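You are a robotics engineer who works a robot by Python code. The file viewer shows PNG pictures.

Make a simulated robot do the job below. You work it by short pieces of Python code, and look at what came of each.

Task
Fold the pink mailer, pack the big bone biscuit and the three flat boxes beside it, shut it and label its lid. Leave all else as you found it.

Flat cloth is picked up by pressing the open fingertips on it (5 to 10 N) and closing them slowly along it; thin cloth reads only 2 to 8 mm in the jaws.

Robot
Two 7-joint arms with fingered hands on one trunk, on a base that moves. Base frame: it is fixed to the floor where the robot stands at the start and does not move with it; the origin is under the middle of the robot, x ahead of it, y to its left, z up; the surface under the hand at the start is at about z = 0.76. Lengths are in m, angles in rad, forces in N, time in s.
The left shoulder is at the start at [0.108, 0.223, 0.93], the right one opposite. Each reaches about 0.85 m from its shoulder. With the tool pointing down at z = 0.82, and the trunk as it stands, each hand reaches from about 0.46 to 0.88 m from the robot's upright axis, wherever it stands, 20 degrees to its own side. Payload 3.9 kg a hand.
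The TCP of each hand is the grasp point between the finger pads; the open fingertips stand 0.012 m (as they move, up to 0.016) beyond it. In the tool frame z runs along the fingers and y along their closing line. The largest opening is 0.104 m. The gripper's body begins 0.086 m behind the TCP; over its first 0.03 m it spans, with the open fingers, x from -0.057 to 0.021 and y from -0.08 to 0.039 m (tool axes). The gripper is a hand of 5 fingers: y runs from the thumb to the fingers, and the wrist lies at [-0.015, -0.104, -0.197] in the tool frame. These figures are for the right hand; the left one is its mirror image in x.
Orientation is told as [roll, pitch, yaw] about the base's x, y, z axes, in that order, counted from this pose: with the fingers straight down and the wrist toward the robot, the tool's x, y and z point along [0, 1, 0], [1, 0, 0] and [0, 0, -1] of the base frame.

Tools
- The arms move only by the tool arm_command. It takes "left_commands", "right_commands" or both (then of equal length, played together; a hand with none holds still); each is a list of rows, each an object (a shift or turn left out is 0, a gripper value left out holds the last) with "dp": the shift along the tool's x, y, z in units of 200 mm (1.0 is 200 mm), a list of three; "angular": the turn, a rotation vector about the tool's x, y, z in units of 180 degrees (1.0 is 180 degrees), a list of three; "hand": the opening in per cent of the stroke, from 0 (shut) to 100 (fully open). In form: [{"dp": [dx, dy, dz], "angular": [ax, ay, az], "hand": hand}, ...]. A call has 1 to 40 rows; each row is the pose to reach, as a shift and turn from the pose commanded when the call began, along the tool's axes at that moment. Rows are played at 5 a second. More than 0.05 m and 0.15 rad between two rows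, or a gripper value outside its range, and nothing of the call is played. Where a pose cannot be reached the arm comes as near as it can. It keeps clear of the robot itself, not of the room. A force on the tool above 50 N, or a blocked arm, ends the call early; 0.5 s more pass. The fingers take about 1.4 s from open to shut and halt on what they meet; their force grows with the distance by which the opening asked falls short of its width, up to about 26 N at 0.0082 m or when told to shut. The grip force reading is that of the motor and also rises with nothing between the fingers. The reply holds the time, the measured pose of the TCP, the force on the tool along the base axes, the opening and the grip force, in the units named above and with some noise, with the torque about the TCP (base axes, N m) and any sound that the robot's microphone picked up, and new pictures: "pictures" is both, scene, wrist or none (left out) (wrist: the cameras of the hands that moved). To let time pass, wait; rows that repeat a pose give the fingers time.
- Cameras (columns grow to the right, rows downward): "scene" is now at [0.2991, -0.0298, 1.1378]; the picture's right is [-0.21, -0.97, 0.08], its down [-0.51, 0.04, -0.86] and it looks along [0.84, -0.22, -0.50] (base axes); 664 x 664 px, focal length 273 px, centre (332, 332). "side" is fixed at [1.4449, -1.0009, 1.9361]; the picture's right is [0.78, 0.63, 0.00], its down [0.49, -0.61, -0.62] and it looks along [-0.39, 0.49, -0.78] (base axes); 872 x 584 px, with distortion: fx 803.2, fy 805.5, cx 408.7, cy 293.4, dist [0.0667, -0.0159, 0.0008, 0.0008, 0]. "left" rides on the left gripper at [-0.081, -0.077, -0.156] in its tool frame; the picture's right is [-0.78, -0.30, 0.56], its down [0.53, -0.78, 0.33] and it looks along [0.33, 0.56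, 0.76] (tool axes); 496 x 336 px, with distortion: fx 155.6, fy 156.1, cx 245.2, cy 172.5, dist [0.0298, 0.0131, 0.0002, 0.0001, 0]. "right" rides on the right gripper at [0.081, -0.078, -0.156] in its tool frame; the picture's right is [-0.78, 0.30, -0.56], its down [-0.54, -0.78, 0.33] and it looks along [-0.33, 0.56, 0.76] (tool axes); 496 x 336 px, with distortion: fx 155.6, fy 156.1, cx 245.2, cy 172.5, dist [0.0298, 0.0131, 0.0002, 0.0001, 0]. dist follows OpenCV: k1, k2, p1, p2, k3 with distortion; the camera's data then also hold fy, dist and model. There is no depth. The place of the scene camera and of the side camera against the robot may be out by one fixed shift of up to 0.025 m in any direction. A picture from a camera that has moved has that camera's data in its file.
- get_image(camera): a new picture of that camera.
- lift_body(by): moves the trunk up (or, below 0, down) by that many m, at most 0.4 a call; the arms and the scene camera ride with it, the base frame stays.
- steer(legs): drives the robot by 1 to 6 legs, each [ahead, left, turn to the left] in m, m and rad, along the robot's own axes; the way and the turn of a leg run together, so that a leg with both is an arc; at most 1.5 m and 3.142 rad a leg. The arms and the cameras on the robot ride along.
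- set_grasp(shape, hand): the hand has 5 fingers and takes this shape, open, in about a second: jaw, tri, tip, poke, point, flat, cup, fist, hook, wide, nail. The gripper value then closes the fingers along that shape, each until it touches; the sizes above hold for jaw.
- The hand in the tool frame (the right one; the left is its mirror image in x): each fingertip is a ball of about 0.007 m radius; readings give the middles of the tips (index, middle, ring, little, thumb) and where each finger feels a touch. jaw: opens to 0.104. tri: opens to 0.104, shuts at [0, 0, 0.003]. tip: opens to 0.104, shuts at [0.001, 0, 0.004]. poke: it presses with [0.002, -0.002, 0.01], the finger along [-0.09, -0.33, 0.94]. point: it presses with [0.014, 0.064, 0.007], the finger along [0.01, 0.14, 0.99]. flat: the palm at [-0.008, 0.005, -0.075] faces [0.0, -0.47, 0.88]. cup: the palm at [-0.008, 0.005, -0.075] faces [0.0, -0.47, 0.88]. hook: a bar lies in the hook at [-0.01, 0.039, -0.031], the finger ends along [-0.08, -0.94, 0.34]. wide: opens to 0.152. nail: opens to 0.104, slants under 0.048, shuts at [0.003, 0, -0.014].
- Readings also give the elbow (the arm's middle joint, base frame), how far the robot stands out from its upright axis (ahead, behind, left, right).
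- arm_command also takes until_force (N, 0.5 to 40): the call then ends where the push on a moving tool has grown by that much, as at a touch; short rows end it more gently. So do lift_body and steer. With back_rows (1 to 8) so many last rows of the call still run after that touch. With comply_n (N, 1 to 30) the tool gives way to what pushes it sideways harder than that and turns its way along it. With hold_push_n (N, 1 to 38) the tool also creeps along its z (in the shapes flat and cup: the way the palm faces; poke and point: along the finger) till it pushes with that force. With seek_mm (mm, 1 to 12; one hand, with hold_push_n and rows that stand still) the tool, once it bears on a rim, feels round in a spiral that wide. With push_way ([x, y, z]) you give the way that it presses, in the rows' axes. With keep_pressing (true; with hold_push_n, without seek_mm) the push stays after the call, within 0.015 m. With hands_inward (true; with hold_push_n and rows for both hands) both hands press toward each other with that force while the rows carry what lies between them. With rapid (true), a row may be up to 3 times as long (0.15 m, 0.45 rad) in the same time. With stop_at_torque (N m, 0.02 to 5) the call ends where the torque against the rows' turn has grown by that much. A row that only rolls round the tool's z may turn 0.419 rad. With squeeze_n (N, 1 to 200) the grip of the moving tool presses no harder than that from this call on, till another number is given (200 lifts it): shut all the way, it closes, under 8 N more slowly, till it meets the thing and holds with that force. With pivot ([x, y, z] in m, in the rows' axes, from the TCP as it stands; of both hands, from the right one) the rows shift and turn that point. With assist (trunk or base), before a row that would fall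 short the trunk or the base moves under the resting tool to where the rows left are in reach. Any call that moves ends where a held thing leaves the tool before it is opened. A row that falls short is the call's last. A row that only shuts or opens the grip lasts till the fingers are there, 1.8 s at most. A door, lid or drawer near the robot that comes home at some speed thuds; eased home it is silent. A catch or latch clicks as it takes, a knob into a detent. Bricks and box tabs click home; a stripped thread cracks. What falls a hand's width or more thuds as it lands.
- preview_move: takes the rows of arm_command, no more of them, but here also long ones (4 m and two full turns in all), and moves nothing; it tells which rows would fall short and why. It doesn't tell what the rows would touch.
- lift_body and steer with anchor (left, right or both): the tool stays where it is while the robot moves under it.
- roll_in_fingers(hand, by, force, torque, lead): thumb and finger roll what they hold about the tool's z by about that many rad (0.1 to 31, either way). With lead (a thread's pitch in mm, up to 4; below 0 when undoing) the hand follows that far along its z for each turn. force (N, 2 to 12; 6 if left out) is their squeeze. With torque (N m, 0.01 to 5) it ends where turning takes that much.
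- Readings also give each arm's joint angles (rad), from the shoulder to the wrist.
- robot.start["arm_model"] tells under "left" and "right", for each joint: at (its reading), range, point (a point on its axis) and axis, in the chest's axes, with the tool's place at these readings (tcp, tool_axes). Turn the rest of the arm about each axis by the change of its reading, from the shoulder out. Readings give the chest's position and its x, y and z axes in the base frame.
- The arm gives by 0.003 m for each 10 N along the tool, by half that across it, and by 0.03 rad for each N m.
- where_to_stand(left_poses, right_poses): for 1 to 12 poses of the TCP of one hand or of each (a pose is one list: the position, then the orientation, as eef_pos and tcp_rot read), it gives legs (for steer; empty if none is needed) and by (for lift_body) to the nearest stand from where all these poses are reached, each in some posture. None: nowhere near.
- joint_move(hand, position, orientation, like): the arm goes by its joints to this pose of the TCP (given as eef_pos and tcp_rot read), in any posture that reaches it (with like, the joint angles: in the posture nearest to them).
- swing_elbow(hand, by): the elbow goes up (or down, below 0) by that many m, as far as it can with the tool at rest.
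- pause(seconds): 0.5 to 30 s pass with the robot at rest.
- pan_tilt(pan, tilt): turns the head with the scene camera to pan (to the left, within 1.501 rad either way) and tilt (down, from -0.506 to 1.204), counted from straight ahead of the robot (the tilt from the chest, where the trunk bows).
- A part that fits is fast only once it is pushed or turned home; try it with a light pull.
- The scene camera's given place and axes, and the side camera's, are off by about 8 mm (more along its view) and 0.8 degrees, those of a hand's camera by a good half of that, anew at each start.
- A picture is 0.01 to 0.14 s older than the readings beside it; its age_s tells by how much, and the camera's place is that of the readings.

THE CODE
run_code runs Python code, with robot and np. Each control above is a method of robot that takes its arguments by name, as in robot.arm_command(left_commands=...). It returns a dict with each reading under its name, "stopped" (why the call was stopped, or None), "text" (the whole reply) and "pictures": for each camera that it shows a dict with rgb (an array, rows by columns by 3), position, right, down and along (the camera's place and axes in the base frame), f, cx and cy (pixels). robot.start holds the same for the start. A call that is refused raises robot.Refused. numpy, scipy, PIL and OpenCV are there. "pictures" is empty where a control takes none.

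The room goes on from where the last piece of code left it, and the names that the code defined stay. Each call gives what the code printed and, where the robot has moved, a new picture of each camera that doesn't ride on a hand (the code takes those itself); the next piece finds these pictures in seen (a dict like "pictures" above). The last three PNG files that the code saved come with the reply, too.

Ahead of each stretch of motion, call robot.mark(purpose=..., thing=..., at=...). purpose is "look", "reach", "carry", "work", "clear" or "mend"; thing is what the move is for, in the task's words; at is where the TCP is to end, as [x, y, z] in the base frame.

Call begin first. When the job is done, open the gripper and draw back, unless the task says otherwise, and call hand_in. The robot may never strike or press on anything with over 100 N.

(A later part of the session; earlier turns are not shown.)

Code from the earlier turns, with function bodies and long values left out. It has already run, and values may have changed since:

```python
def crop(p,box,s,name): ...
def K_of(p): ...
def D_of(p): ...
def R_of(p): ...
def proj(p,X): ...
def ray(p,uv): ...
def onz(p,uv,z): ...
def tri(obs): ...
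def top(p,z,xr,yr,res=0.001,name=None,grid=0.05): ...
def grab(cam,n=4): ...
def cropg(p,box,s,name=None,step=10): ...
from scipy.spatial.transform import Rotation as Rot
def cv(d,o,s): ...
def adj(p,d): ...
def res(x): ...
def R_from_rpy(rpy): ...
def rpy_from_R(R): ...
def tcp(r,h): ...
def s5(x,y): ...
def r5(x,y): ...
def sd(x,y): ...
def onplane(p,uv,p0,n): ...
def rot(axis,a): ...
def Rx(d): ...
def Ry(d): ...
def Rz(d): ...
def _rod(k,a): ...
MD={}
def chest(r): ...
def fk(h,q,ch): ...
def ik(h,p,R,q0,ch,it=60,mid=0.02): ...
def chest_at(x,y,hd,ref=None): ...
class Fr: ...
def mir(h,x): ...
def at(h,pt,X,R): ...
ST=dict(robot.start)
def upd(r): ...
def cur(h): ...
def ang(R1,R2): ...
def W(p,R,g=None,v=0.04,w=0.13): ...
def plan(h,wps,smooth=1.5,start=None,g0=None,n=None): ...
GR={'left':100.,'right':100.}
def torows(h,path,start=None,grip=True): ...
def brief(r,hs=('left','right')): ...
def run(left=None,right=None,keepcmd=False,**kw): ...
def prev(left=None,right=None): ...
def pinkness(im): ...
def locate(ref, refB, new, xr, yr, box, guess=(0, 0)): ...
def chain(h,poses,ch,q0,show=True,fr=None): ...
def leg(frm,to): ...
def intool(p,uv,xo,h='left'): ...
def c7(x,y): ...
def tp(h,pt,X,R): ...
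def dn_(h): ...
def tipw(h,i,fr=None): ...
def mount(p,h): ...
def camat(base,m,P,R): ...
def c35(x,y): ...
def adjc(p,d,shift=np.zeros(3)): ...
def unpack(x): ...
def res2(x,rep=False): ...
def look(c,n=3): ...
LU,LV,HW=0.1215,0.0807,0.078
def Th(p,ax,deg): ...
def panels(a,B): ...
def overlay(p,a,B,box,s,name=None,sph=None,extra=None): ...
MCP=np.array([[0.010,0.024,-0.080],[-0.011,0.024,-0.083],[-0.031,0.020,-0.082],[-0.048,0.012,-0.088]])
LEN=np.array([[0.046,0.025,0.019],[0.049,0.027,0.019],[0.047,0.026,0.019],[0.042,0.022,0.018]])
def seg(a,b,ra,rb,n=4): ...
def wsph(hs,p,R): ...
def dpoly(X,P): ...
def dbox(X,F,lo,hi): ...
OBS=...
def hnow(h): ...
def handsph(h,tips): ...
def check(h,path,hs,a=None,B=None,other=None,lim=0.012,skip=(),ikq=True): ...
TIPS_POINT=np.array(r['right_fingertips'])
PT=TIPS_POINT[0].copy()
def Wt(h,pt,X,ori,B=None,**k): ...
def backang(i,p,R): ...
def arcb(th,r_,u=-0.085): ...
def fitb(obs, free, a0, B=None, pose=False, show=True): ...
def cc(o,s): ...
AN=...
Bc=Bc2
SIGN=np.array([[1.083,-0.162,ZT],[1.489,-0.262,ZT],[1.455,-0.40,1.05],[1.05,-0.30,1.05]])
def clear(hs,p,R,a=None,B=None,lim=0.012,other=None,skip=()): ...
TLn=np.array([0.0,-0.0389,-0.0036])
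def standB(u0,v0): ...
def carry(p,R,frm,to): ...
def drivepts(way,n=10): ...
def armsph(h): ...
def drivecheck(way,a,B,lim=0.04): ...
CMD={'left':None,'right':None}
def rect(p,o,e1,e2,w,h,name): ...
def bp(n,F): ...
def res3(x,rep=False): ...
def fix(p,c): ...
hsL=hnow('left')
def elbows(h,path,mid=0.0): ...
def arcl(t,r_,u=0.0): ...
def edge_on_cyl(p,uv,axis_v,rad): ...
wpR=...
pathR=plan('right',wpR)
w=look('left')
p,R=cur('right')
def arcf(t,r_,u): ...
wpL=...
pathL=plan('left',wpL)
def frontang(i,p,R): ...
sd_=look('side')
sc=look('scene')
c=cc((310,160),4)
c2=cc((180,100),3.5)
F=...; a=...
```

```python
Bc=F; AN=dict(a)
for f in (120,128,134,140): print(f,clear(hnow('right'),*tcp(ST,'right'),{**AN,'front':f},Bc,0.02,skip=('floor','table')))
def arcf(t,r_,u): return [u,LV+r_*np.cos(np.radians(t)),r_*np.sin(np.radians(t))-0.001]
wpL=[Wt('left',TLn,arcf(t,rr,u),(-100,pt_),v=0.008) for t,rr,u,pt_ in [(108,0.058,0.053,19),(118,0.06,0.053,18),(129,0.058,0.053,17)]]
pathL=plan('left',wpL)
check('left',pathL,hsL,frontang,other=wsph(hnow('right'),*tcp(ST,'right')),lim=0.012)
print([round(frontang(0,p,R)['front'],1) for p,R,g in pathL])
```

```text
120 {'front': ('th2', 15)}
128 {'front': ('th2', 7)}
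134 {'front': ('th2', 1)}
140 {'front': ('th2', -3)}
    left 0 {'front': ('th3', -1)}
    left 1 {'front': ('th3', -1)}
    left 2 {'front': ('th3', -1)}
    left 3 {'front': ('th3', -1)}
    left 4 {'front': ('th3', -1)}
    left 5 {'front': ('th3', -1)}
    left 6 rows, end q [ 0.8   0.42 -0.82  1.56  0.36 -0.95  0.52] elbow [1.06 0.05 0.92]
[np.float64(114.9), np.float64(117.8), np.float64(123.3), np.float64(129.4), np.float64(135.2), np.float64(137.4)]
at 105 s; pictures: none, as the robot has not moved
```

```python
CMD['right']=None
p,R=cur('right'); r=run(right=[(p,R,GR['right'])]*4,hold_push_n=16,push_way=dn_('right'),keep_pressing=True)
wpL=[Wt('left',TLn,arcf(t,rr,u),(-100,pt_),v=0.008) for t,rr,u,pt_ in [(108,0.058,0.053,19),(118,0.06,0.053,18),(127,0.058,0.053,17)]]
robot.mark(purpose='work',thing='pink mailer front wall',at=wpL[-1]['p'].tolist())
r=run(left=plan('left',wpL),keepcmd=True); print(tipw('left',4),tipw('right',0),ST['right_contact_force'])
sd_=look('side',2); sc=look('scene',2)
overlay(sc,{**AN,'front':134},Bc,(310,160,600,430),4,'a.png');
wpL=[Wt('left',TLn,arcf(100,0.064,0.055),(-100,17),v=0.02),Wt('left',TLn,[0.065,0.118,0.075],(-102,14),v=0.025),Wt('left',TLn,[0.10,0.14,0.10],(-108,8),v=0.03)]
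robot.mark(purpose='clear',thing='pink mailer front wall',at=wpL[-1]['p'].tolist())
pathL=plan('left',wpL); check('left',pathL[3:],hsL,{**AN,'front':88},lim=0.004)
r=run(left=pathL,keepcmd=True)
sd_=look('side'); sc=look('scene')
overlay(sd_,{**AN,'front':90},Bc,(180,100,480,380),3.5,'b.png'); overlay(sc,{**AN,'front':90},Bc,(310,160,600,430),4,'c.png');
```

```text
t 106.6 stopped: None
  right [ 0.6341 -0.2443  0.783 ] [ 0.005  0.217 -0.733] F [3.0, 1.0, 16.3] M [-0.55, -0.98, 0.14] gap 0.0957 0.1 q [ 1.17  0.16 -1.06  0.93  1.1  -1.2  -0.36]
  | left_mean force: [-0.46, 2.91, 2.02]
  | left_touch: [-, -, -, -, [0.0016, -0.0347, 0.0004]]
  | right_mean force: [3.69, -1.46, 14.22]
  | right_still pressing with: 16
  | right_touch: [[0.0103, 0.0651, 0.006], -, -, -, -]
  | right joints allow a turn about the tool's z of: [1.745, -0.349]
t 108.3 stopped: None
  left [ 0.7521 -0.2755  0.8204] [-0.005 -0.299 -2.031] F [2.0, 5.2, 1.9] M [0.11, -0.02, 0.04] gap 0.0624 0.0 q [ 0.78  0.43 -0.8   1.6   0.37 -0.97  0.51]
  | left_touch: [-, -, -, -, [0.0042, -0.0401, 0.0048]]
  | right_still pressing with: 16
  | right_touch: [[0.0125, 0.069, 0.0048], -, -, -, -]
  | left joints allow a turn about the tool's z of: [2.094, -2.618]
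[0.0549 0.049  0.0493] [-0.0146 -0.0086  0.0061] [-1.0, -0.5, 14.5]
    left 4 rows, end q [ 0.8   0.69 -0.76  1.91  0.72 -1.19  0.41] elbow [1.14 0.07 0.95]
t 110.3 stopped: None
  left [ 0.8171 -0.1966  0.8662] [-2.000e-03 -1.450e-01 -2.171e+00] F [0.4, 1.1, 0.4] M [-0.03, -0.01, -0.02] gap 0.0624 0.0 q [ 0.78  0.69 -0.74  1.92  0.72 -1.2   0.4 ]
  | right_still pressing with: 16
  | right_touch: [[0.0118, 0.0689, 0.005], -, -, -, -]
  | left joints allow a turn about the tool's z of: [3.316, -1.222]
at 110 s; pictures: scene, side, a.png, b.png, c.png
```

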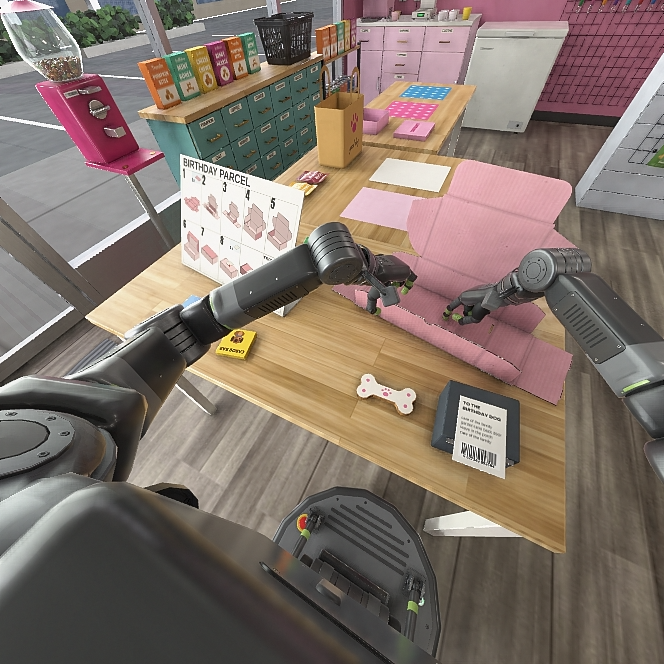

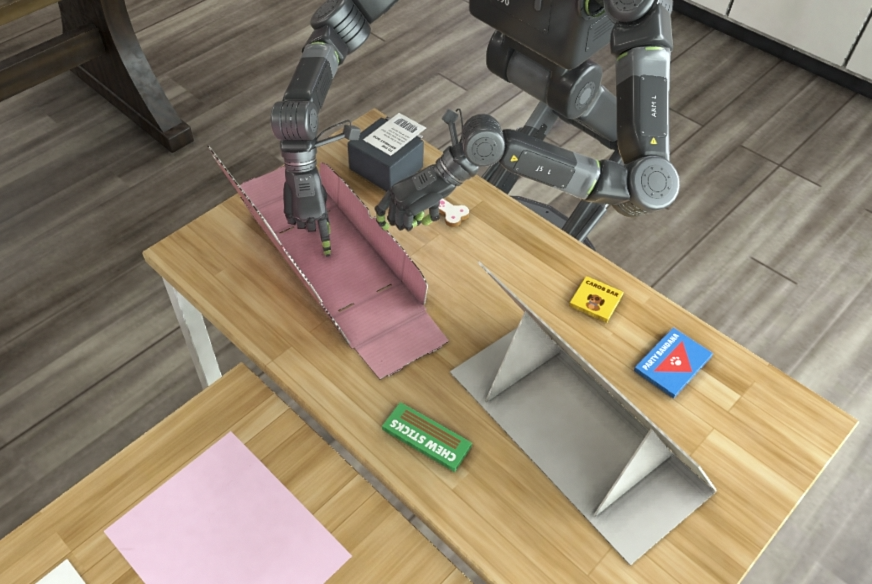

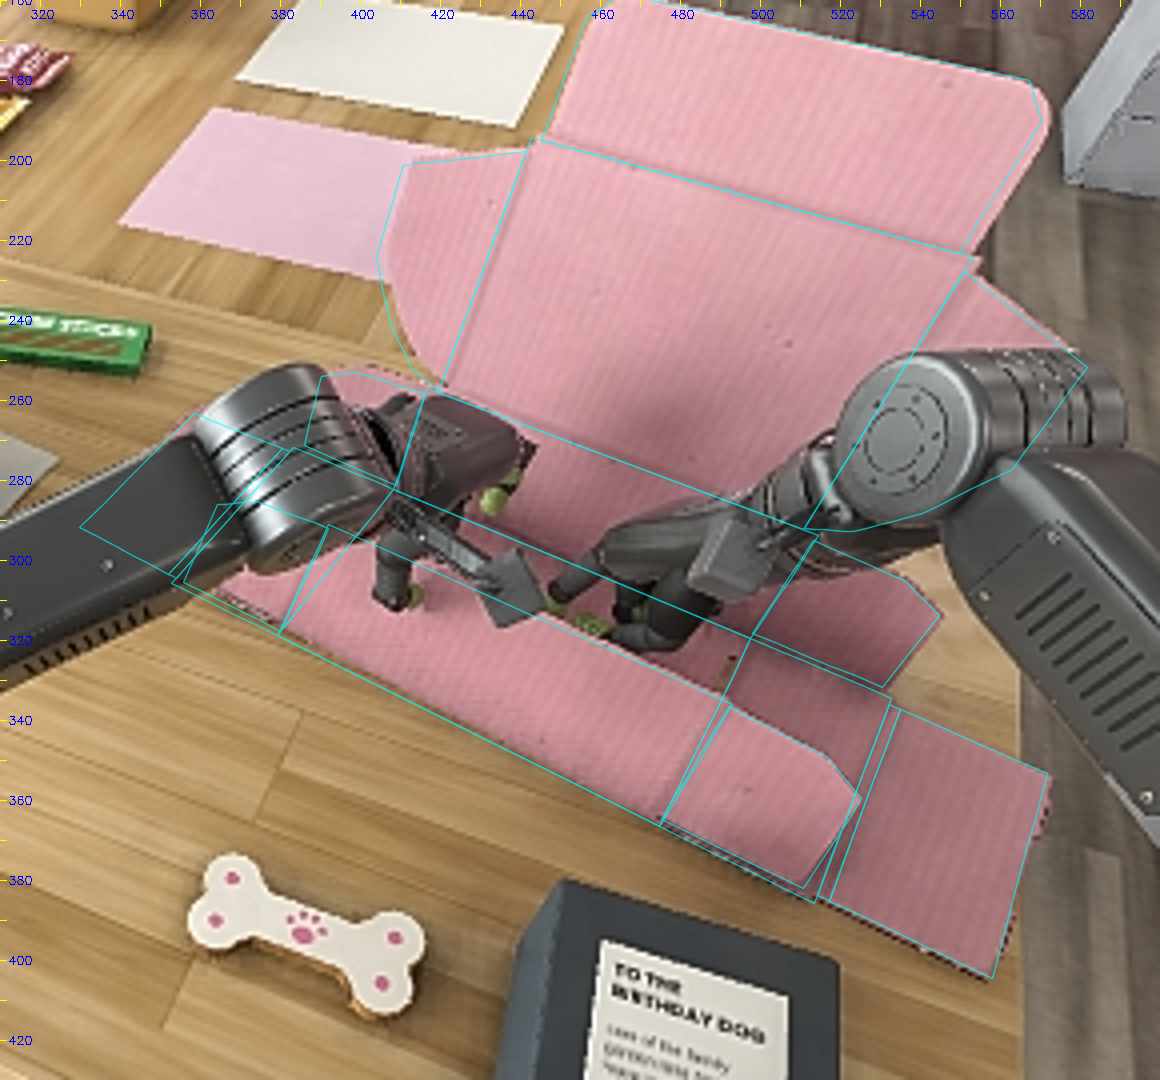

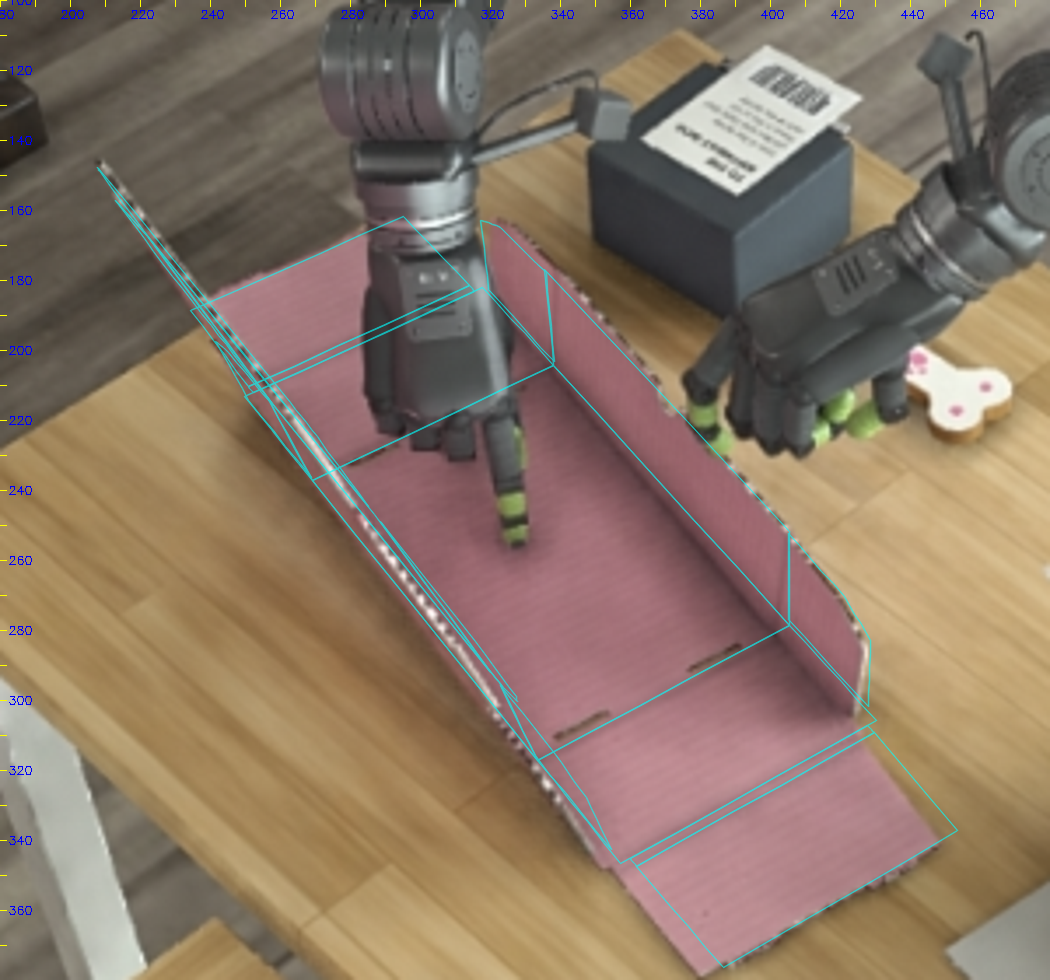

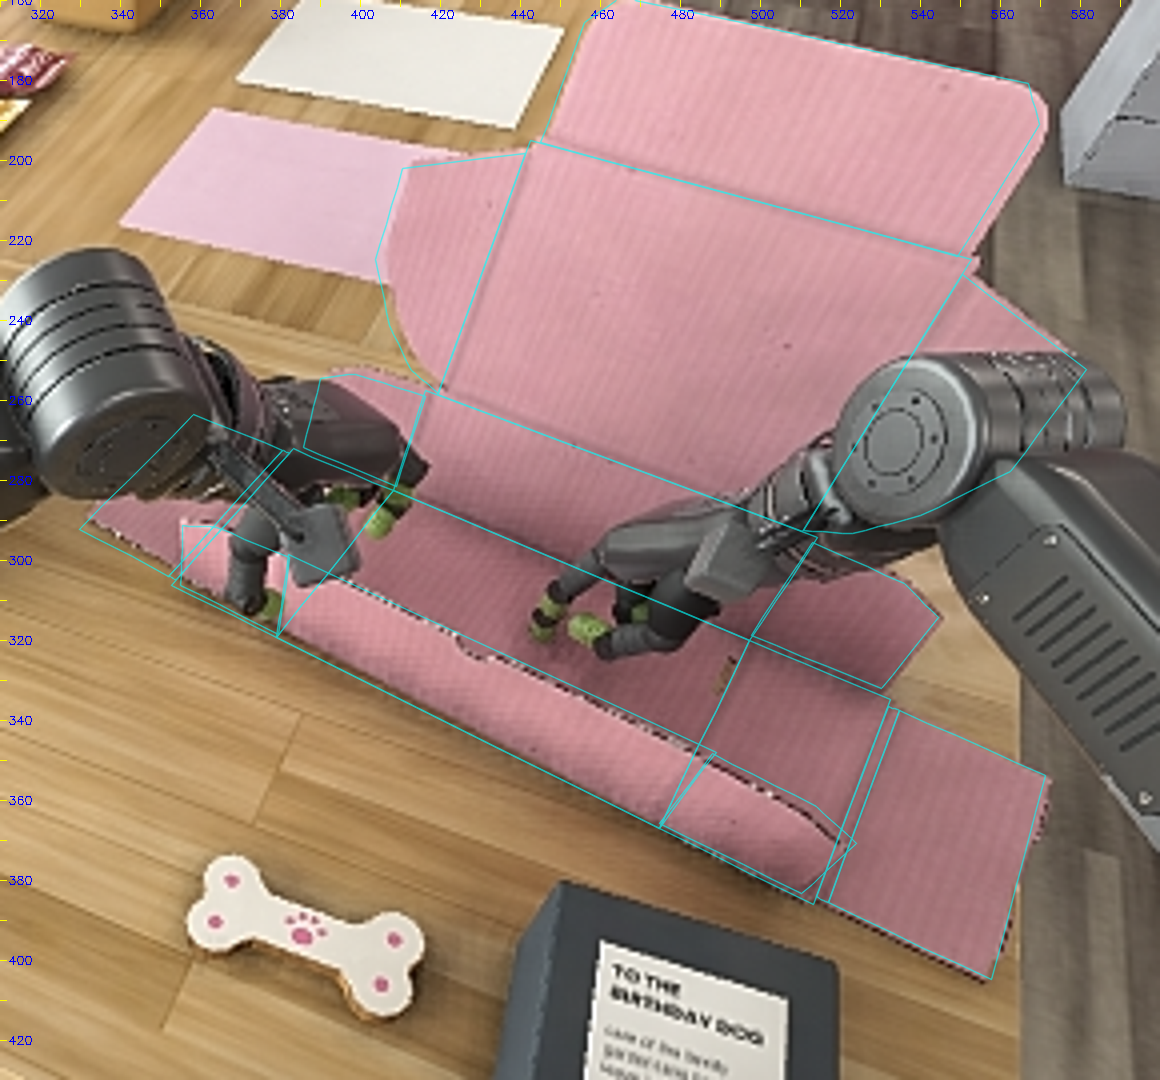

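```python
c=cc((310,160),4); c2=cc((180,100),3.5)
AN,Bc=fitb([(sc,'iN',1,c(1049,778)),(sc,'iN',2,c(990,981)),(sd_,'iF',1,c2(701,976)),(sd_,'iF',2,c2(942,843)),(sc,'eFN',2,c(849,851)),(sc,'eFF',2,c(181,520)),(sc,'lid',2,c(537,135)),(sc,'lid',1,c(980,260)),(sc,'eBN',2,c(941,619)),(sd_,'wN',4,c2(112,195)),(sd_,'eFF',1,c2(856,716))],['back','lid','front'],{'back':78,'front':88},pose=True)
HP={h:handsph(h,mir(h,TIPS_POINT)) for h in ('left','right')}
def flappt(name,a,B,r_,h_,off=0.0088):
    P=panels(a,B)[name]
    o=P[0]; up=P[-1]-P[0]; up/=np.linalg.norm(up); al=P[1]-P[0]; al-=up*(al@up); al/=np.linalg.norm(al)
    Q=panels({**a,name:a[name]+1},B)[name]; n=np.cross(al,up); n*=-np.sign((Q[1]-P[1])@n)
    return o+al*r_+up*h_+n*off
def pushed(name,a,B,sph,a0=0,a1=175):
    # the angle to which the hand's spheres drive a flap, coming from a0
    t=a0
    while t<a1 and (dpoly(sph[:,:3],panels({**a,name:t},B)[name])-sph[:,3]).min()<0: t+=1
    return t
def simflap(h,path,hs,name,a,B,other=None,lim=0.006,a0=0,back=44):
    t=a0; mx=a0; out=[]; q=np.array(ST[h+'_joint angles']); ch=chest(ST); P0_=cur(h)
    for i,(p,R,g) in enumerate(path):
        HS=hs(g) if callable(hs) else hs; t=max(a0,mx-back,t-25)
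        for f in (0.25,0.5,0.75,1.0):
            pp=P0_[0]+(p-P0_[0])*f; RR=P0_[1]@Rot.from_rotvec(Rot.from_matrix(P0_[1].T@R).as_rotvec()*f).as_matrix(); t=pushed(name,a,B,wsph(HS,pp,RR),t)
        P0_=(p,R); mx=max(mx,t); out.append(int(t))
        c_=clear(HS,p,R,{**a,name:t},B,lim,other,skip=(name,))
        q,e,an,P=ik(h,p,R,q,ch,30,0.0)
        if e>0.002 or an>0.01: c_['ik']=(round(e,3),round(an,2))
        arm=np.array(seg(P[3],P[5],0.06,0.045,8)); d=(dpoly(arm[:,:3],SIGN)-arm[:,3]).min()
        if d<0.03: c_['arm-sign']=int(d*1000)
        if c_: print('   ',i,int(t),c_)
    print(name,out,'elbow',np.round(P[3],2)); return mx
def Ww(h,pt,Xw,ori,**k): return W(*at(h,pt,Xw,Bc.ori(*ori)),**k)
Rsp=wsph(hnow('right'),*tcp(ST,'right'))
def earwp(h,name,angs,oris,r_=0.056,h_=0.04,v=0.016):
    return [Ww(h,PT,flappt(name,{**AN,name:t},Bc,r_,h_),o,v=v) for t,o in zip(angs,oris)]
oE=(-105,-12)
wpA=[Ww('left',PT,flappt('eFF',{**AN,'eFF':-14},Bc,0.056,0.085),oE,v=0.03)]+earwp('left','eFF',[-10,15,40,65,90,110,124],[oE]*7)
wpB=earwp('left','eFF',[100,70],[oE]*2,v=0.022)
CMD['left']=None
pathL=plan('left',wpA+wpB); simflap('left',pathL,HP['left'],'eFF',AN,Bc,Rsp)
print(clear(HP['left'],*cur('left'),AN,Bc,0.02))
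```

```text
{'back': 78.3, 'lid': -5.5, 'front': 83.5} pose [-1.7 -4.9 -1.3] res [-0.1, -0.0, -0.7, -0.4, 0.2, -0.1, -0.2, -0.3, -0.2, -0.2, 0.4, 0.6, 0.8, 0.3, -0.1, -0.1, 0.3, -0.2, 0.4, 0.2, -0.1, -0.2]
    15 0 {'front': ('th2', 4)}
    16 0 {'front': ('th2', 4)}
eFF [0, 0, 0, 0, 0, 0, 0, 0, 3, 18, 0, 18, 0, 0, 0, 0, 0, 0, 0, 0] elbow [1.13 0.04 0.98]
{}
at 110 s; pictures: none, as the robot has not moved
```

```python
ps=look('scene'); pd=look('side')
overlay(ps,AN,Bc,(310,160,600,430),4,'a.png')
overlay(pd,AN,Bc,(180,100,480,380),3.5,'b.png')
print(AN)
```

```text
{'front': np.float64(83.45879052738943), 'back': np.float64(78.33987984774177), 'lid': np.float64(-5.491149250319689), 'tuck': 0, 'eFN': 0, 'eFF': 0, 'eBN': 0, 'eBF': 0, 'oN': 0, 'iN': 0, 'oF': 0, 'iF': 0, 'wN': 0, 'wF': 0}
at 110 s; pictures: a.png, b.png
```

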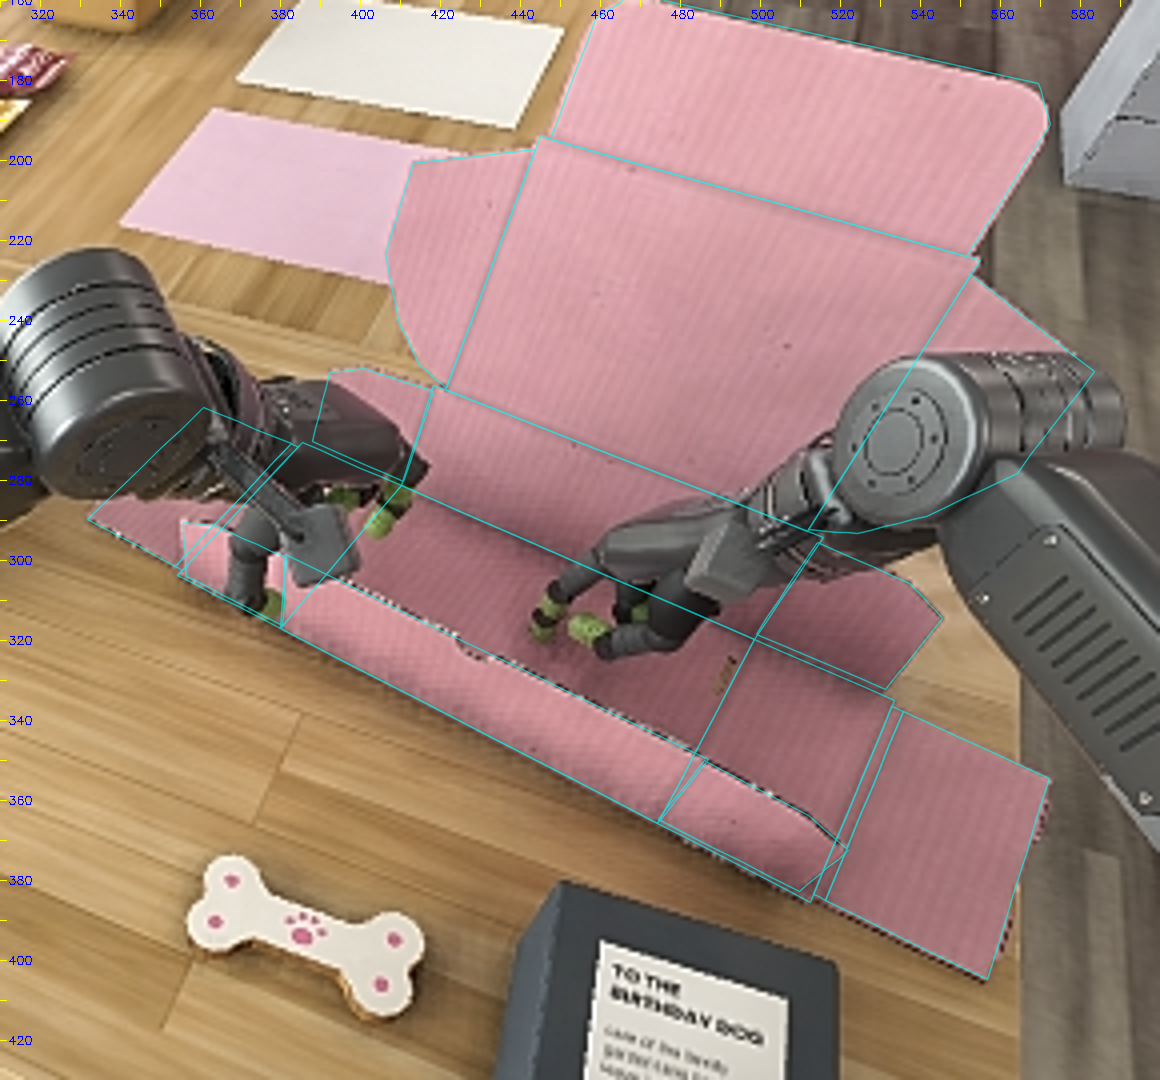

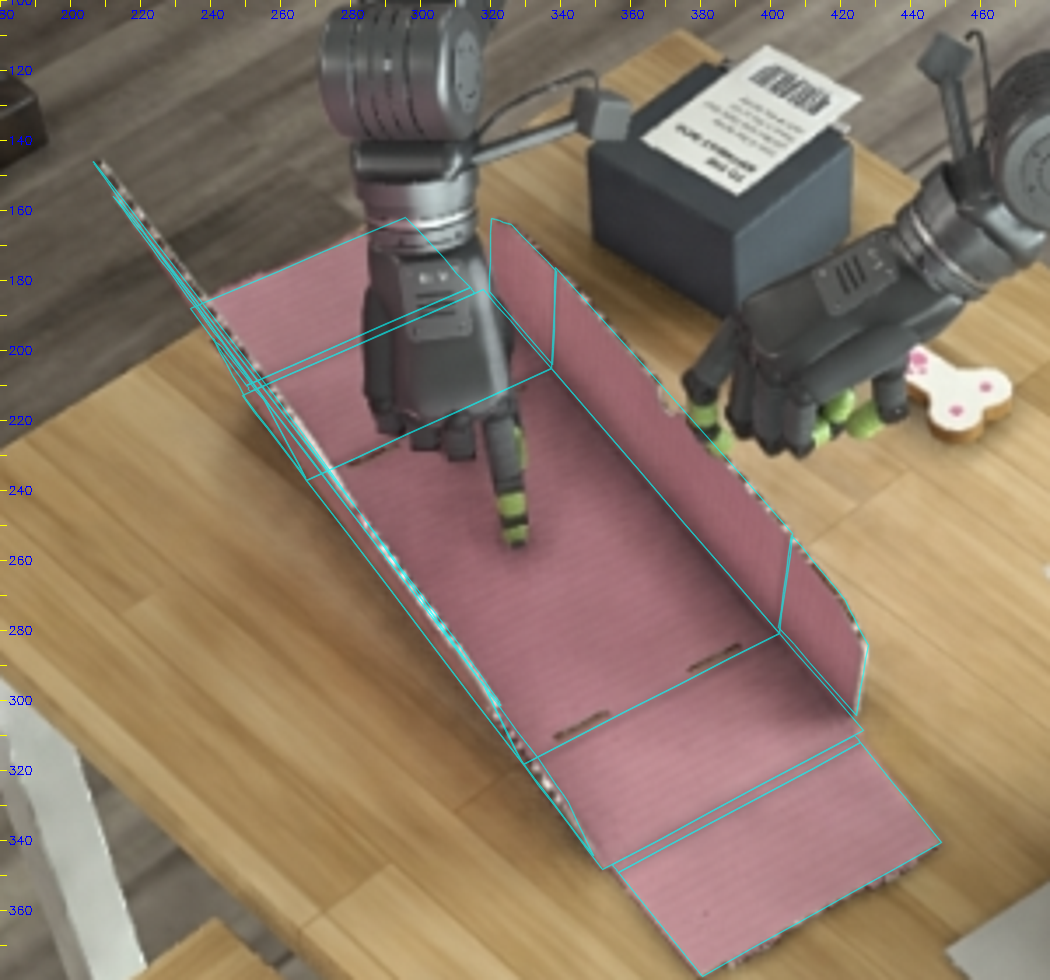

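```python
def simflap(h,path,hs,name,a,B,other=None,lim=0.006,a0=0,q=None,start=None):
    t=a0; out=[]; q=np.array(ST[h+'_joint angles']) if q is None else q; ch=chest(ST); P0_=start or cur(h)
    for i,(p,R,g) in enumerate(path):
        HS=hs(g) if callable(hs) else hs
        for f in np.linspace(0.125,1,8):
            pp=P0_[0]+(p-P0_[0])*f; RR=P0_[1]@Rot.from_rotvec(Rot.from_matrix(P0_[1].T@R).as_rotvec()*f).as_matrix(); t=pushed(name,a,B,wsph(HS,pp,RR),t)
        P0_=(p,R); out.append(int(t))
        c_=clear(HS,p,R,{**a,name:t},B,lim,other,skip=(name,))
        q,e,an,P=ik(h,p,R,q,ch,30,0.0)
        if e>0.002 or an>0.01: c_['ik']=(round(e,3),round(an,2))
        if c_: print('   ',i,int(t),c_)
    print(name,out,'q',np.round(q,2),'elbow',np.round(P[3],2)); return q
JO=np.array([[0.006,0.059,0.003],[-0.011,0.059,0.004],[-0.028,0.06,0],[-0.043,0.057,-0.019],[0,-0.06,0.002]])
JS=np.array([[0.006,0.007,0.004],[-0.011,0.007,0.004],[-0.027,0.008,0],[-0.042,0.01,-0.012],[0,-0.008,0.003]])
def tipsJ(g): 
    s=g/100; T=JS+(JO-JS)*s; T=T.copy(); T[:,2]+=0.004*4*s*(1-s); return T
def HJ(h): return lambda g: handsph(h,mir(h,tipsJ(g)))
print(np.round(MD['right']['rng'],2).tolist()); print(OBS.keys(), ST['chest'] if 'chest' in ST else [k for k in ST])
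print(MCP,LEN)
def sidept(s,th,ph,d,v,off=0.0085):
    # ball centre on the outer face of the inner panel; s=-1 near, +1 far; box coords
    t=np.radians(th); p=np.radians(ph)
    a=0.1215+0.0805*np.cos(t)+0.006*np.cos(t+p/2)+d*np.cos(t+p)+off*np.sin(t+p)
    h=-0.001+0.0805*np.sin(t)+0.006*np.sin(t+p/2)+d*np.sin(t+p)-off*np.cos(t+p)
    return np.array([s*a,v,h])
def ikpath(h,poses,q0=None,ch=None,show=True):
    q=np.array(ST[h+'_joint angles']) if q0 is None else q0; ch=ch or chest(ST); res=[]
    for p,R in poses:
        q,e,an,P=ik(h,p,R,q,ch,120,0.02); rg=MD[h]['rng']; mg=np.minimum(q-rg[:,0],rg[:,1]-q)
        res.append((e,an,mg.min()))
        if show: print('   e %.3f an %.2f'%(e,an),np.round(q,2),'margin %.2f j%d'%(mg.min(),mg.argmin()),'elb',np.round(P[3],2),'wr',np.round(P[5],2))
    return res,q
for yaw in (-0.31,-0.5):
    Bt=Fr(np.array([0.60,-0.26,Bc.c[2]]),yaw); print('yaw',yaw)
    L=[(np.array([-0.30,0.04,-0.03]),(-25,40),100),(np.array([-0.262,0.03,-0.02]),(-25,40),100),(sidept(-1,20,25,0.05,0.03),(-20,35),100),(sidept(-1,50,35,0.045,0.03),(-10,25),100),
       (sidept(-1,90,35,0.04,0.03),(0,15),90),(sidept(-1,90,90,0.05,0.03),(0,15),60),(sidept(-1,90,140,0.05,0.03),(0,10),40),(sidept(-1,90,180,0.04,0.03),(0,0),8)]
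    ikpath('right',[at('right',tipsJ(g)[1],Bt.w(X),Bt.ori(*o)) for X,o,g in L])
```

```text
[[-1.15, 2.97], [-0.4, 2.57], [-2.57, 2.57], [0.03, 2.51], [-2.86, 2.86], [-2.01, 2.01], [-3.0, 3.0]]
dict_keys(['table', 'leg', 'legL', 'table2', 'printer', 'label', 'bone', 'signback']) ['stopped', 'text', 'time', 'left_eef_pos', 'left_tcp_rot', 'left_contact_force', 'left_moment', 'left_finger_gap', 'left_finger_force', 'left_shape', 'left_fingertips', 'left_joint angles', 'left_elbow', 'right_eef_pos', 'right_tcp_rot', 'right_contact_force', 'right_moment', 'right_finger_gap', 'right_finger_force', 'right_shape', 'right_fingertips', 'right_joint angles', 'right_elbow', 'trunk travel left (down, up)', 'robot x, y, heading', 'stands out', 'chest position', 'chest axes', 'head pan, tilt', 'pictures', 'arm_model', "right joints allow a turn about the tool's z of", 'left_mean force', 'right_mean force', 'right_touch', 'right_still pressing with', "left joints allow a turn about the tool's z of", 'left_touch', 'left_still pressing with', 'right hand out of reach, approached as far as the arm can']
[[ 0.01   0.024 -0.08 ]
 [-0.011  0.024 -0.083]
 [-0.031  0.02  -0.082]
 [-0.048  0.012 -0.088]] [[0.046 0.025 0.019]
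 [0.049 0.027 0.019]
 [0.047 0.026 0.019]
 [0.042 0.022 0.018]]
yaw -0.31
   e 0.000 an 0.00 [ 0.49  0.71 -0.27  0.65  2.26 -1.34 -1.95] margin 0.60 j4 elb [0.3  0.26 0.92] wr [0.14 0.04 0.78]
   e 0.000 an 0.00 [ 0.44  0.68 -0.23  0.81  2.2  -1.24 -1.85] margin 0.66 j4 elb [0.31 0.26 0.91] wr [0.17 0.02 0.79]
   e 0.000 an 0.00 [ 0.46  0.81 -0.25  1.13  2.11 -1.2  -1.55] margin 0.75 j4 elb [0.28 0.27 0.93] wr [ 0.18 -0.01  0.89]
   e 0.000 an 0.00 [ 0.71  0.83 -0.44  1.24  1.94 -1.3  -1.3 ] margin 0.71 j5 elb [0.27 0.23 0.97] wr [ 0.22 -0.07  0.99]
   e 0.000 an 0.00 [ 0.98  0.67 -0.65  1.22  1.76 -1.39 -1.15] margin 0.61 j5 elb [0.3  0.16 0.99] wr [ 0.31 -0.14  1.04]
   e 0.000 an 0.00 [ 0.97  0.58 -0.7   1.2   1.7  -1.31 -1.13] margin 0.69 j5 elb [0.33 0.14 0.98] wr [ 0.36 -0.16  1.02]
   e 0.000 an 0.00 [ 0.96  0.55 -0.76  1.16  1.63 -1.29 -1.14] margin 0.72 j5 elb [0.33 0.14 0.97] wr [ 0.38 -0.16  0.99]
   e 0.000 an 0.00 [ 1.03  0.56 -0.86  1.18  1.51 -1.32 -1.04] margin 0.68 j5 elb [0.33 0.13 0.99] wr [ 0.4  -0.17  1.  ]
yaw -0.5
   e 0.000 an 0.00 [-0.04  0.76 -0.06  1.27  2.36 -0.92 -1.84] margin 0.50 j4 elb [0.3  0.38 0.9 ] wr [0.2  0.12 0.78]
   e 0.000 an 0.00 [ 0.01  0.71 -0.07  1.33  2.25 -0.86 -1.74] margin 0.62 j4 elb [0.31 0.37 0.89] wr [0.23 0.09 0.79]
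   e 0.000 an 0.00 [ 0.05  0.91 -0.12  1.58  2.14 -0.8  -1.4 ] margin 0.72 j4 elb [0.27 0.37 0.94] wr [0.23 0.07 0.89]
   e 0.000 an 0.00 [ 0.44  1.01 -0.4   1.64  1.93 -0.93 -1.05] margin 0.88 j3 elb [0.24 0.3  0.98] wr [ 0.26 -0.    0.99]
   e 0.000 an 0.00 [ 0.85  0.8  -0.66  1.53  1.69 -1.16 -0.86] margin 0.85 j5 elb [0.28 0.2  0.98] wr [ 0.34 -0.09  1.04]
   e 0.000 an 0.00 [ 0.88  0.68 -0.73  1.47  1.6  -1.1  -0.83] margin 0.90 j5 elb [0.3  0.17 0.97] wr [ 0.39 -0.11  1.02]
   e 0.000 an 0.00 [ 0.88  0.65 -0.79  1.41  1.53 -1.1  -0.83] margin 0.91 j5 elb [0.31 0.17 0.96] wr [ 0.4  -0.12  0.99]
   e 0.000 an 0.00 [ 0.96  0.64 -0.88  1.41  1.42 -1.19 -0.72] margin 0.82 j5 elb [0.31 0.15 0.98] wr [ 0.42 -0.13  1.  ]
at 110 s; pictures: none, as the robot has not moved
```

```python
uP=0.05; hP=0.038
def wallpt(u,h,a=None): 
    t=np.radians((a or AN)['front']); return np.array([u,0.0807+(h+0.001)/np.tan(t),h])
Xp=wallpt(uP,hP); Rp=Bc.ori(-90,5)
GR['left']=100; CMD['left']=None
path=plan('left',[W(Bc.w(wallpt(uP+0.004,0.088)),Rp,65,v=0.03),W(Bc.w(Xp),Rp,35,v=0.02)],smooth=1.0)
oth=wsph(hnow('right'),*tcp(ST,'right'))
check('left',path,HJ('left'),AN,Bc,oth,lim=0.012)
prev(left=path)
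robot.mark(purpose='reach',thing='pink mailer (front wall)',at=Bc.w(Xp).tolist())
r=robot.set_grasp(shape='jaw',hand='left'); brief(r)
print(ST['left_fingertips'])
```

```text
left 6 rows, end q [ 0.79  0.49 -0.9   1.76  0.37 -1.29  0.75] elbow [1.08 0.06 0.92]
6 rows: every row is in reach
left fingertips at the last pose, as now bent (base frame): [[0.764, -0.248, 0.806], [0.787, -0.207, 0.847], [0.802, -0.208, 0.855], [0.814, -0.209, 0.861], [0.788, -0.174, 0.802]]
t 111.2 stopped: None
  left [ 0.8168 -0.1968  0.8653] [-0.004 -0.145 -2.171] F [-0.2, 0.5, 0.0] M [-0.01, -0.01, -0.02] gap 0.0992 0.1 q [ 0.78  0.69 -0.74  1.92  0.72 -1.2   0.41]
  right [ 0.632  -0.2464  0.7829] [ 0.002  0.217 -0.741] F [-0.7, -0.9, 15.9] M [-0.6, -0.87, -0.11] gap 0.0001 0.1 q [ 1.17  0.16 -1.06  0.94  1.1  -1.2  -0.36]
  | right_still pressing with: 16
  | right_touch: [[0.0121, 0.0682, 0.0046], -, -, -, -]
[[-0.0073, 0.0582, 0.0034], [0.0096, 0.0513, 0.0051], [0.0287, 0.0513, 0.0015], [0.0433, 0.0478, -0.0157], [-0.0014, -0.0599, 0.0017]]
at 111 s; pictures: scene, side
```

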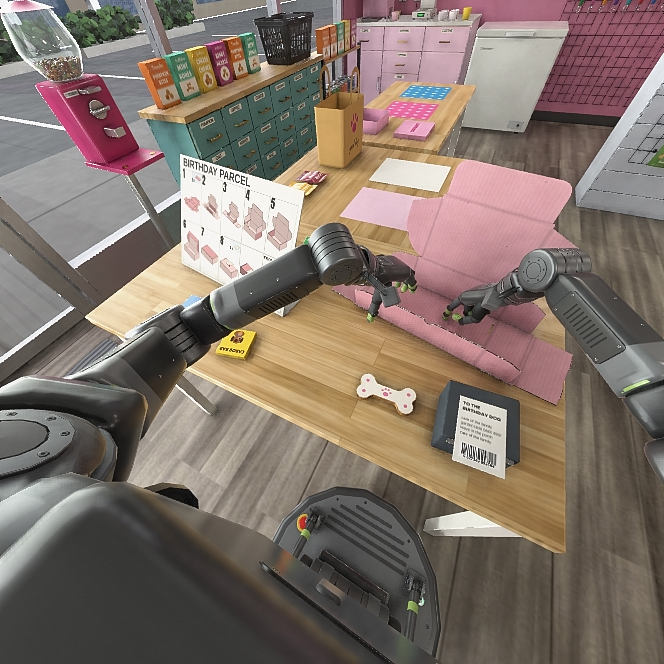

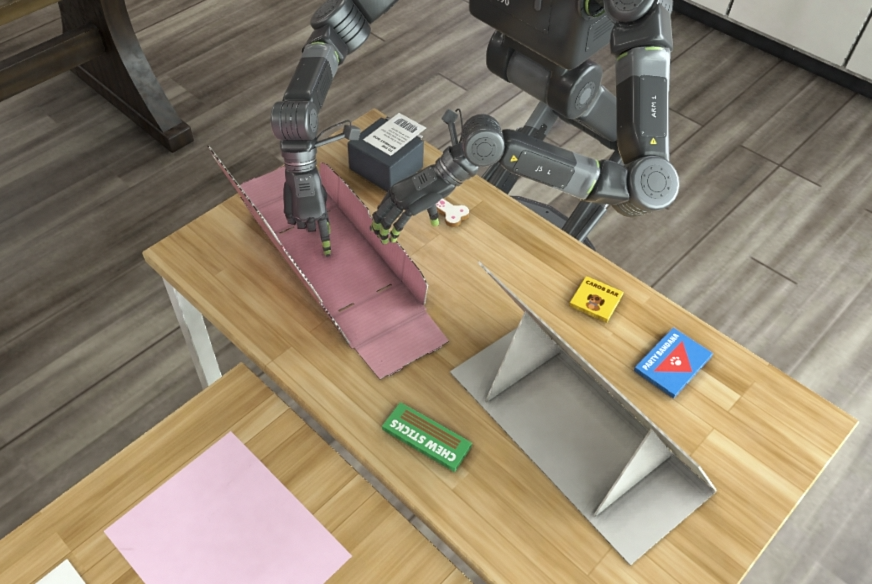

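```python
path=plan('left',[W(Bc.w(wallpt(uP+0.004,0.088)),Rp,65,v=0.03),W(Bc.w(Xp),Rp,30,v=0.02)],smooth=1.0)
path+= [(path[-1][0],path[-1][1],0.0)]
r=run(left=path,keepcmd=True,squeeze_n=200)
print(ST['left_fingertips'],ST.get('left_touch'))
ps=look('scene'); pd=look('side')
overlay(ps,AN,Bc,(310,160,600,430),4,'a.png')
overlay(pd,AN,Bc,(180,100,480,380),3.5,'b.png')
```

```text
t 114.9 stopped: None
  left [ 0.7751 -0.2113  0.8006] [ 0.003 -0.085 -1.89 ] F [0.8, -1.5, -0.3] M [0.02, 0.05, -0.13] gap 0.0 26.3 q [ 0.76  0.47 -0.84  1.76  0.36 -1.3   0.7 ]
  | left_touch: [[-0.0076, -0.0005, 0.0049], [0.0101, -0.0006, 0.0043], [0.0285, -0.002, 0.0011], [0.043, -0.0034, -0.012], [0.0004, -0.0053, 0.0018]]
  | right_still pressing with: 16
  | right_touch: [[0.012, 0.0694, 0.0054], -, -, -, -]
  | left joints allow a turn about the tool's z of: [3.316, -1.571]
[[-0.0067, 0.0033, 0.0043], [0.0107, 0.0045, 0.0022], [0.0276, 0.0032, 0.0009], [0.0429, 0.0016, -0.0117], [-0.0003, -0.0085, 0.0033]] [[-0.0076, -0.0005, 0.0049], [0.0101, -0.0006, 0.0043], [0.0285, -0.002, 0.0011], [0.043, -0.0034, -0.012], [0.0004, -0.0053, 0.0018]]
at 115 s; pictures: scene, side, a.png, b.png
```

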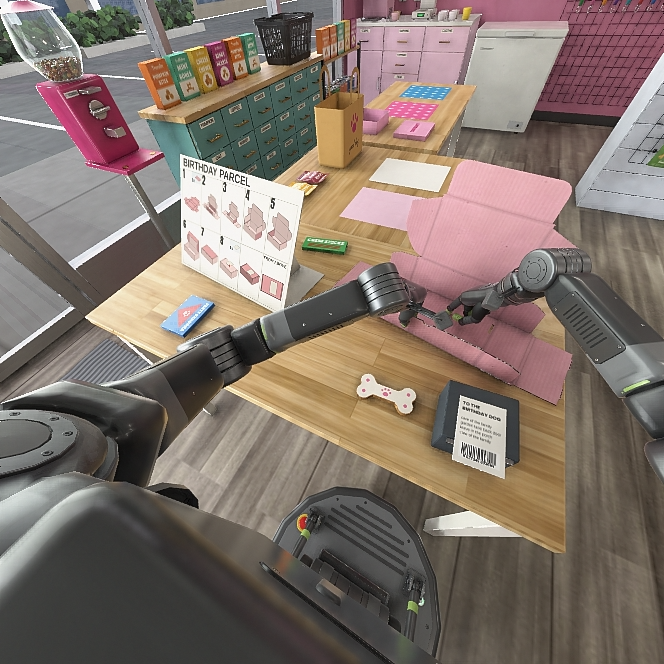

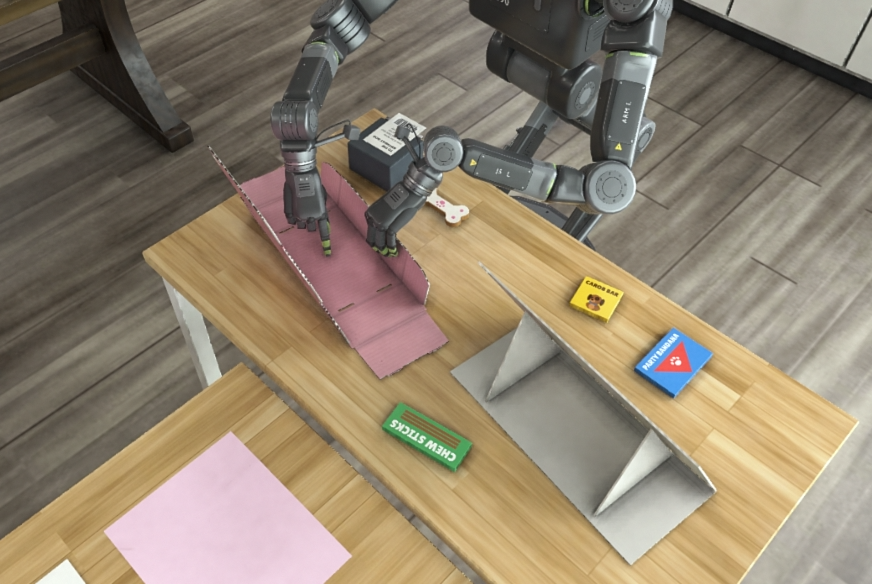

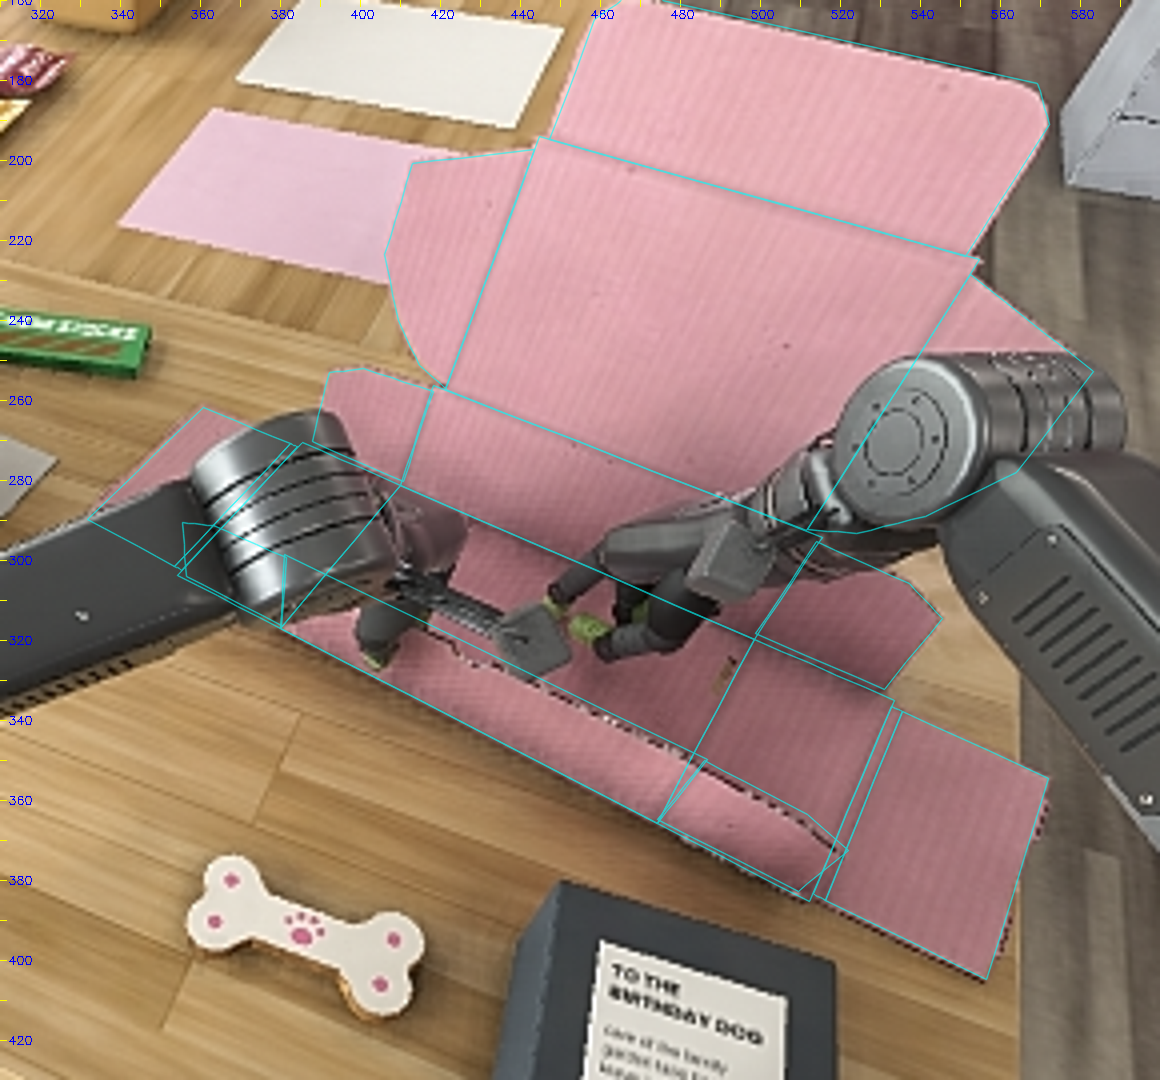

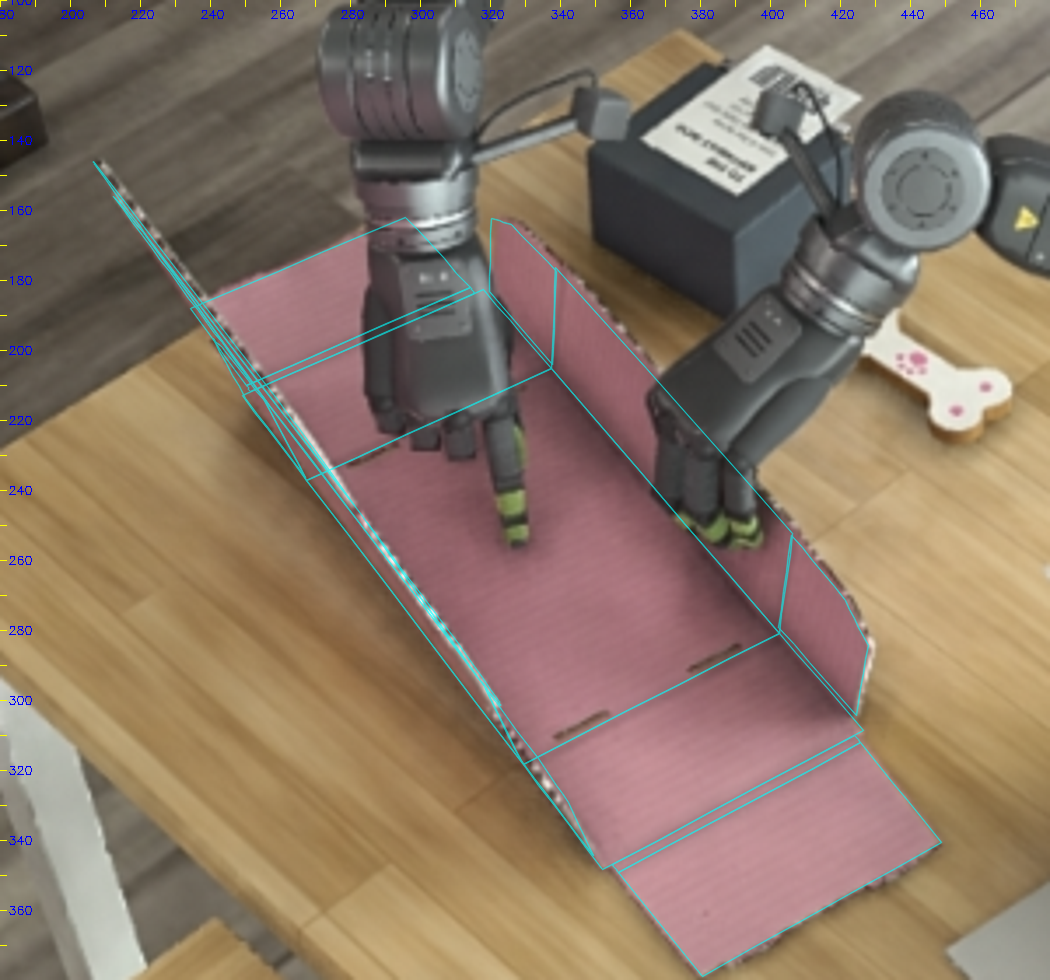

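```python
AN['front']=82.0
Bt=Fr(np.array([0.60,-0.26,Bc.c[2]]),Bc.yaw)
dB=Bt.c-Bc.c
pL,RL=cur('left')
N=12
s=np.clip((np.arange(1,N+1)-2)/(N-2),0,1); s=s*s*(3-2*s)
pl=[(pL+dB*k,RL,0.0) for k in s]
CMD['right']=None
print(tipw('right',0))
pr=plan('right',[Wt('right',PT,(-0.03,-0.003,0.04),(-22,-10),v=0.02),Wt('right',PT,(-0.19,0.0,0.055),(-12,10),B=Bt,v=0.045),Wt('right',PT,(-0.214,-0.05,0.055),(-8,18),B=Bt,v=0.03)],n=N)
q=np.array(ST['right_joint angles'])
for i in range(N):
    Bi=Fr(Bc.c+dB*s[i],Bc.yaw); oth=wsph(hnow('left'),pl[i][0],pl[i][1])
    c=clear(HP['right'],pr[i][0],pr[i][1],AN,Bi,0.015,oth); c2=clear(hnow('left'),pl[i][0],pl[i][1],None,Bi,0.02)
    print(i,np.round(Bi.l(pr[i][0]+pr[i][1]@PT),3),c,c2)
r=prev(left=pl,right=pr)
```

```text
[-0.0139 -0.005   0.0065]
0 [-0.012 -0.006  0.013] {'table': ('idx3', 8), 'floor': ('idx3', 5)} {}
1 [-0.022 -0.004  0.028] {} {}
2 [-0.04  -0.003  0.039] {} {}
3 [-0.07  -0.004  0.043] {} {}
4 [-0.1   -0.004  0.045] {} {}
5 [-0.127 -0.004  0.048] {} {}
6 [-0.153 -0.004  0.05 ] {} {}
7 [-0.18  -0.003  0.053] {} {}
8 [-0.203 -0.006  0.054] {} {}
9 [-0.21  -0.023  0.055] {} {}
10 [-0.213 -0.043  0.055] {} {}
11 [-0.214 -0.05   0.055] {} {}
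12 rows: right hand would fall short: row 11, 12 (row 11: the arm is stretched; short by 0.007 m and 0.017 rad; the last pose is in reach with the trunk moved by -0.15 m; with assist the robot looks for a place from which the rows are in reach)
left fingertips at the last pose, as now bent (base frame): [[0.667, -0.196, 0.797], [0.683, -0.202, 0.798], [0.701, -0.206, 0.8], [0.715, -0.209, 0.813], [0.678, -0.186, 0.797]]
right fingertips at the last pose, as now bent (base frame): [[0.375, -0.239, 0.813], [0.29, -0.225, 0.849], [0.28, -0.236, 0.853], [0.273, -0.247, 0.857], [0.342, -0.219, 0.83]]
at 115 s; pictures: scene, side
```

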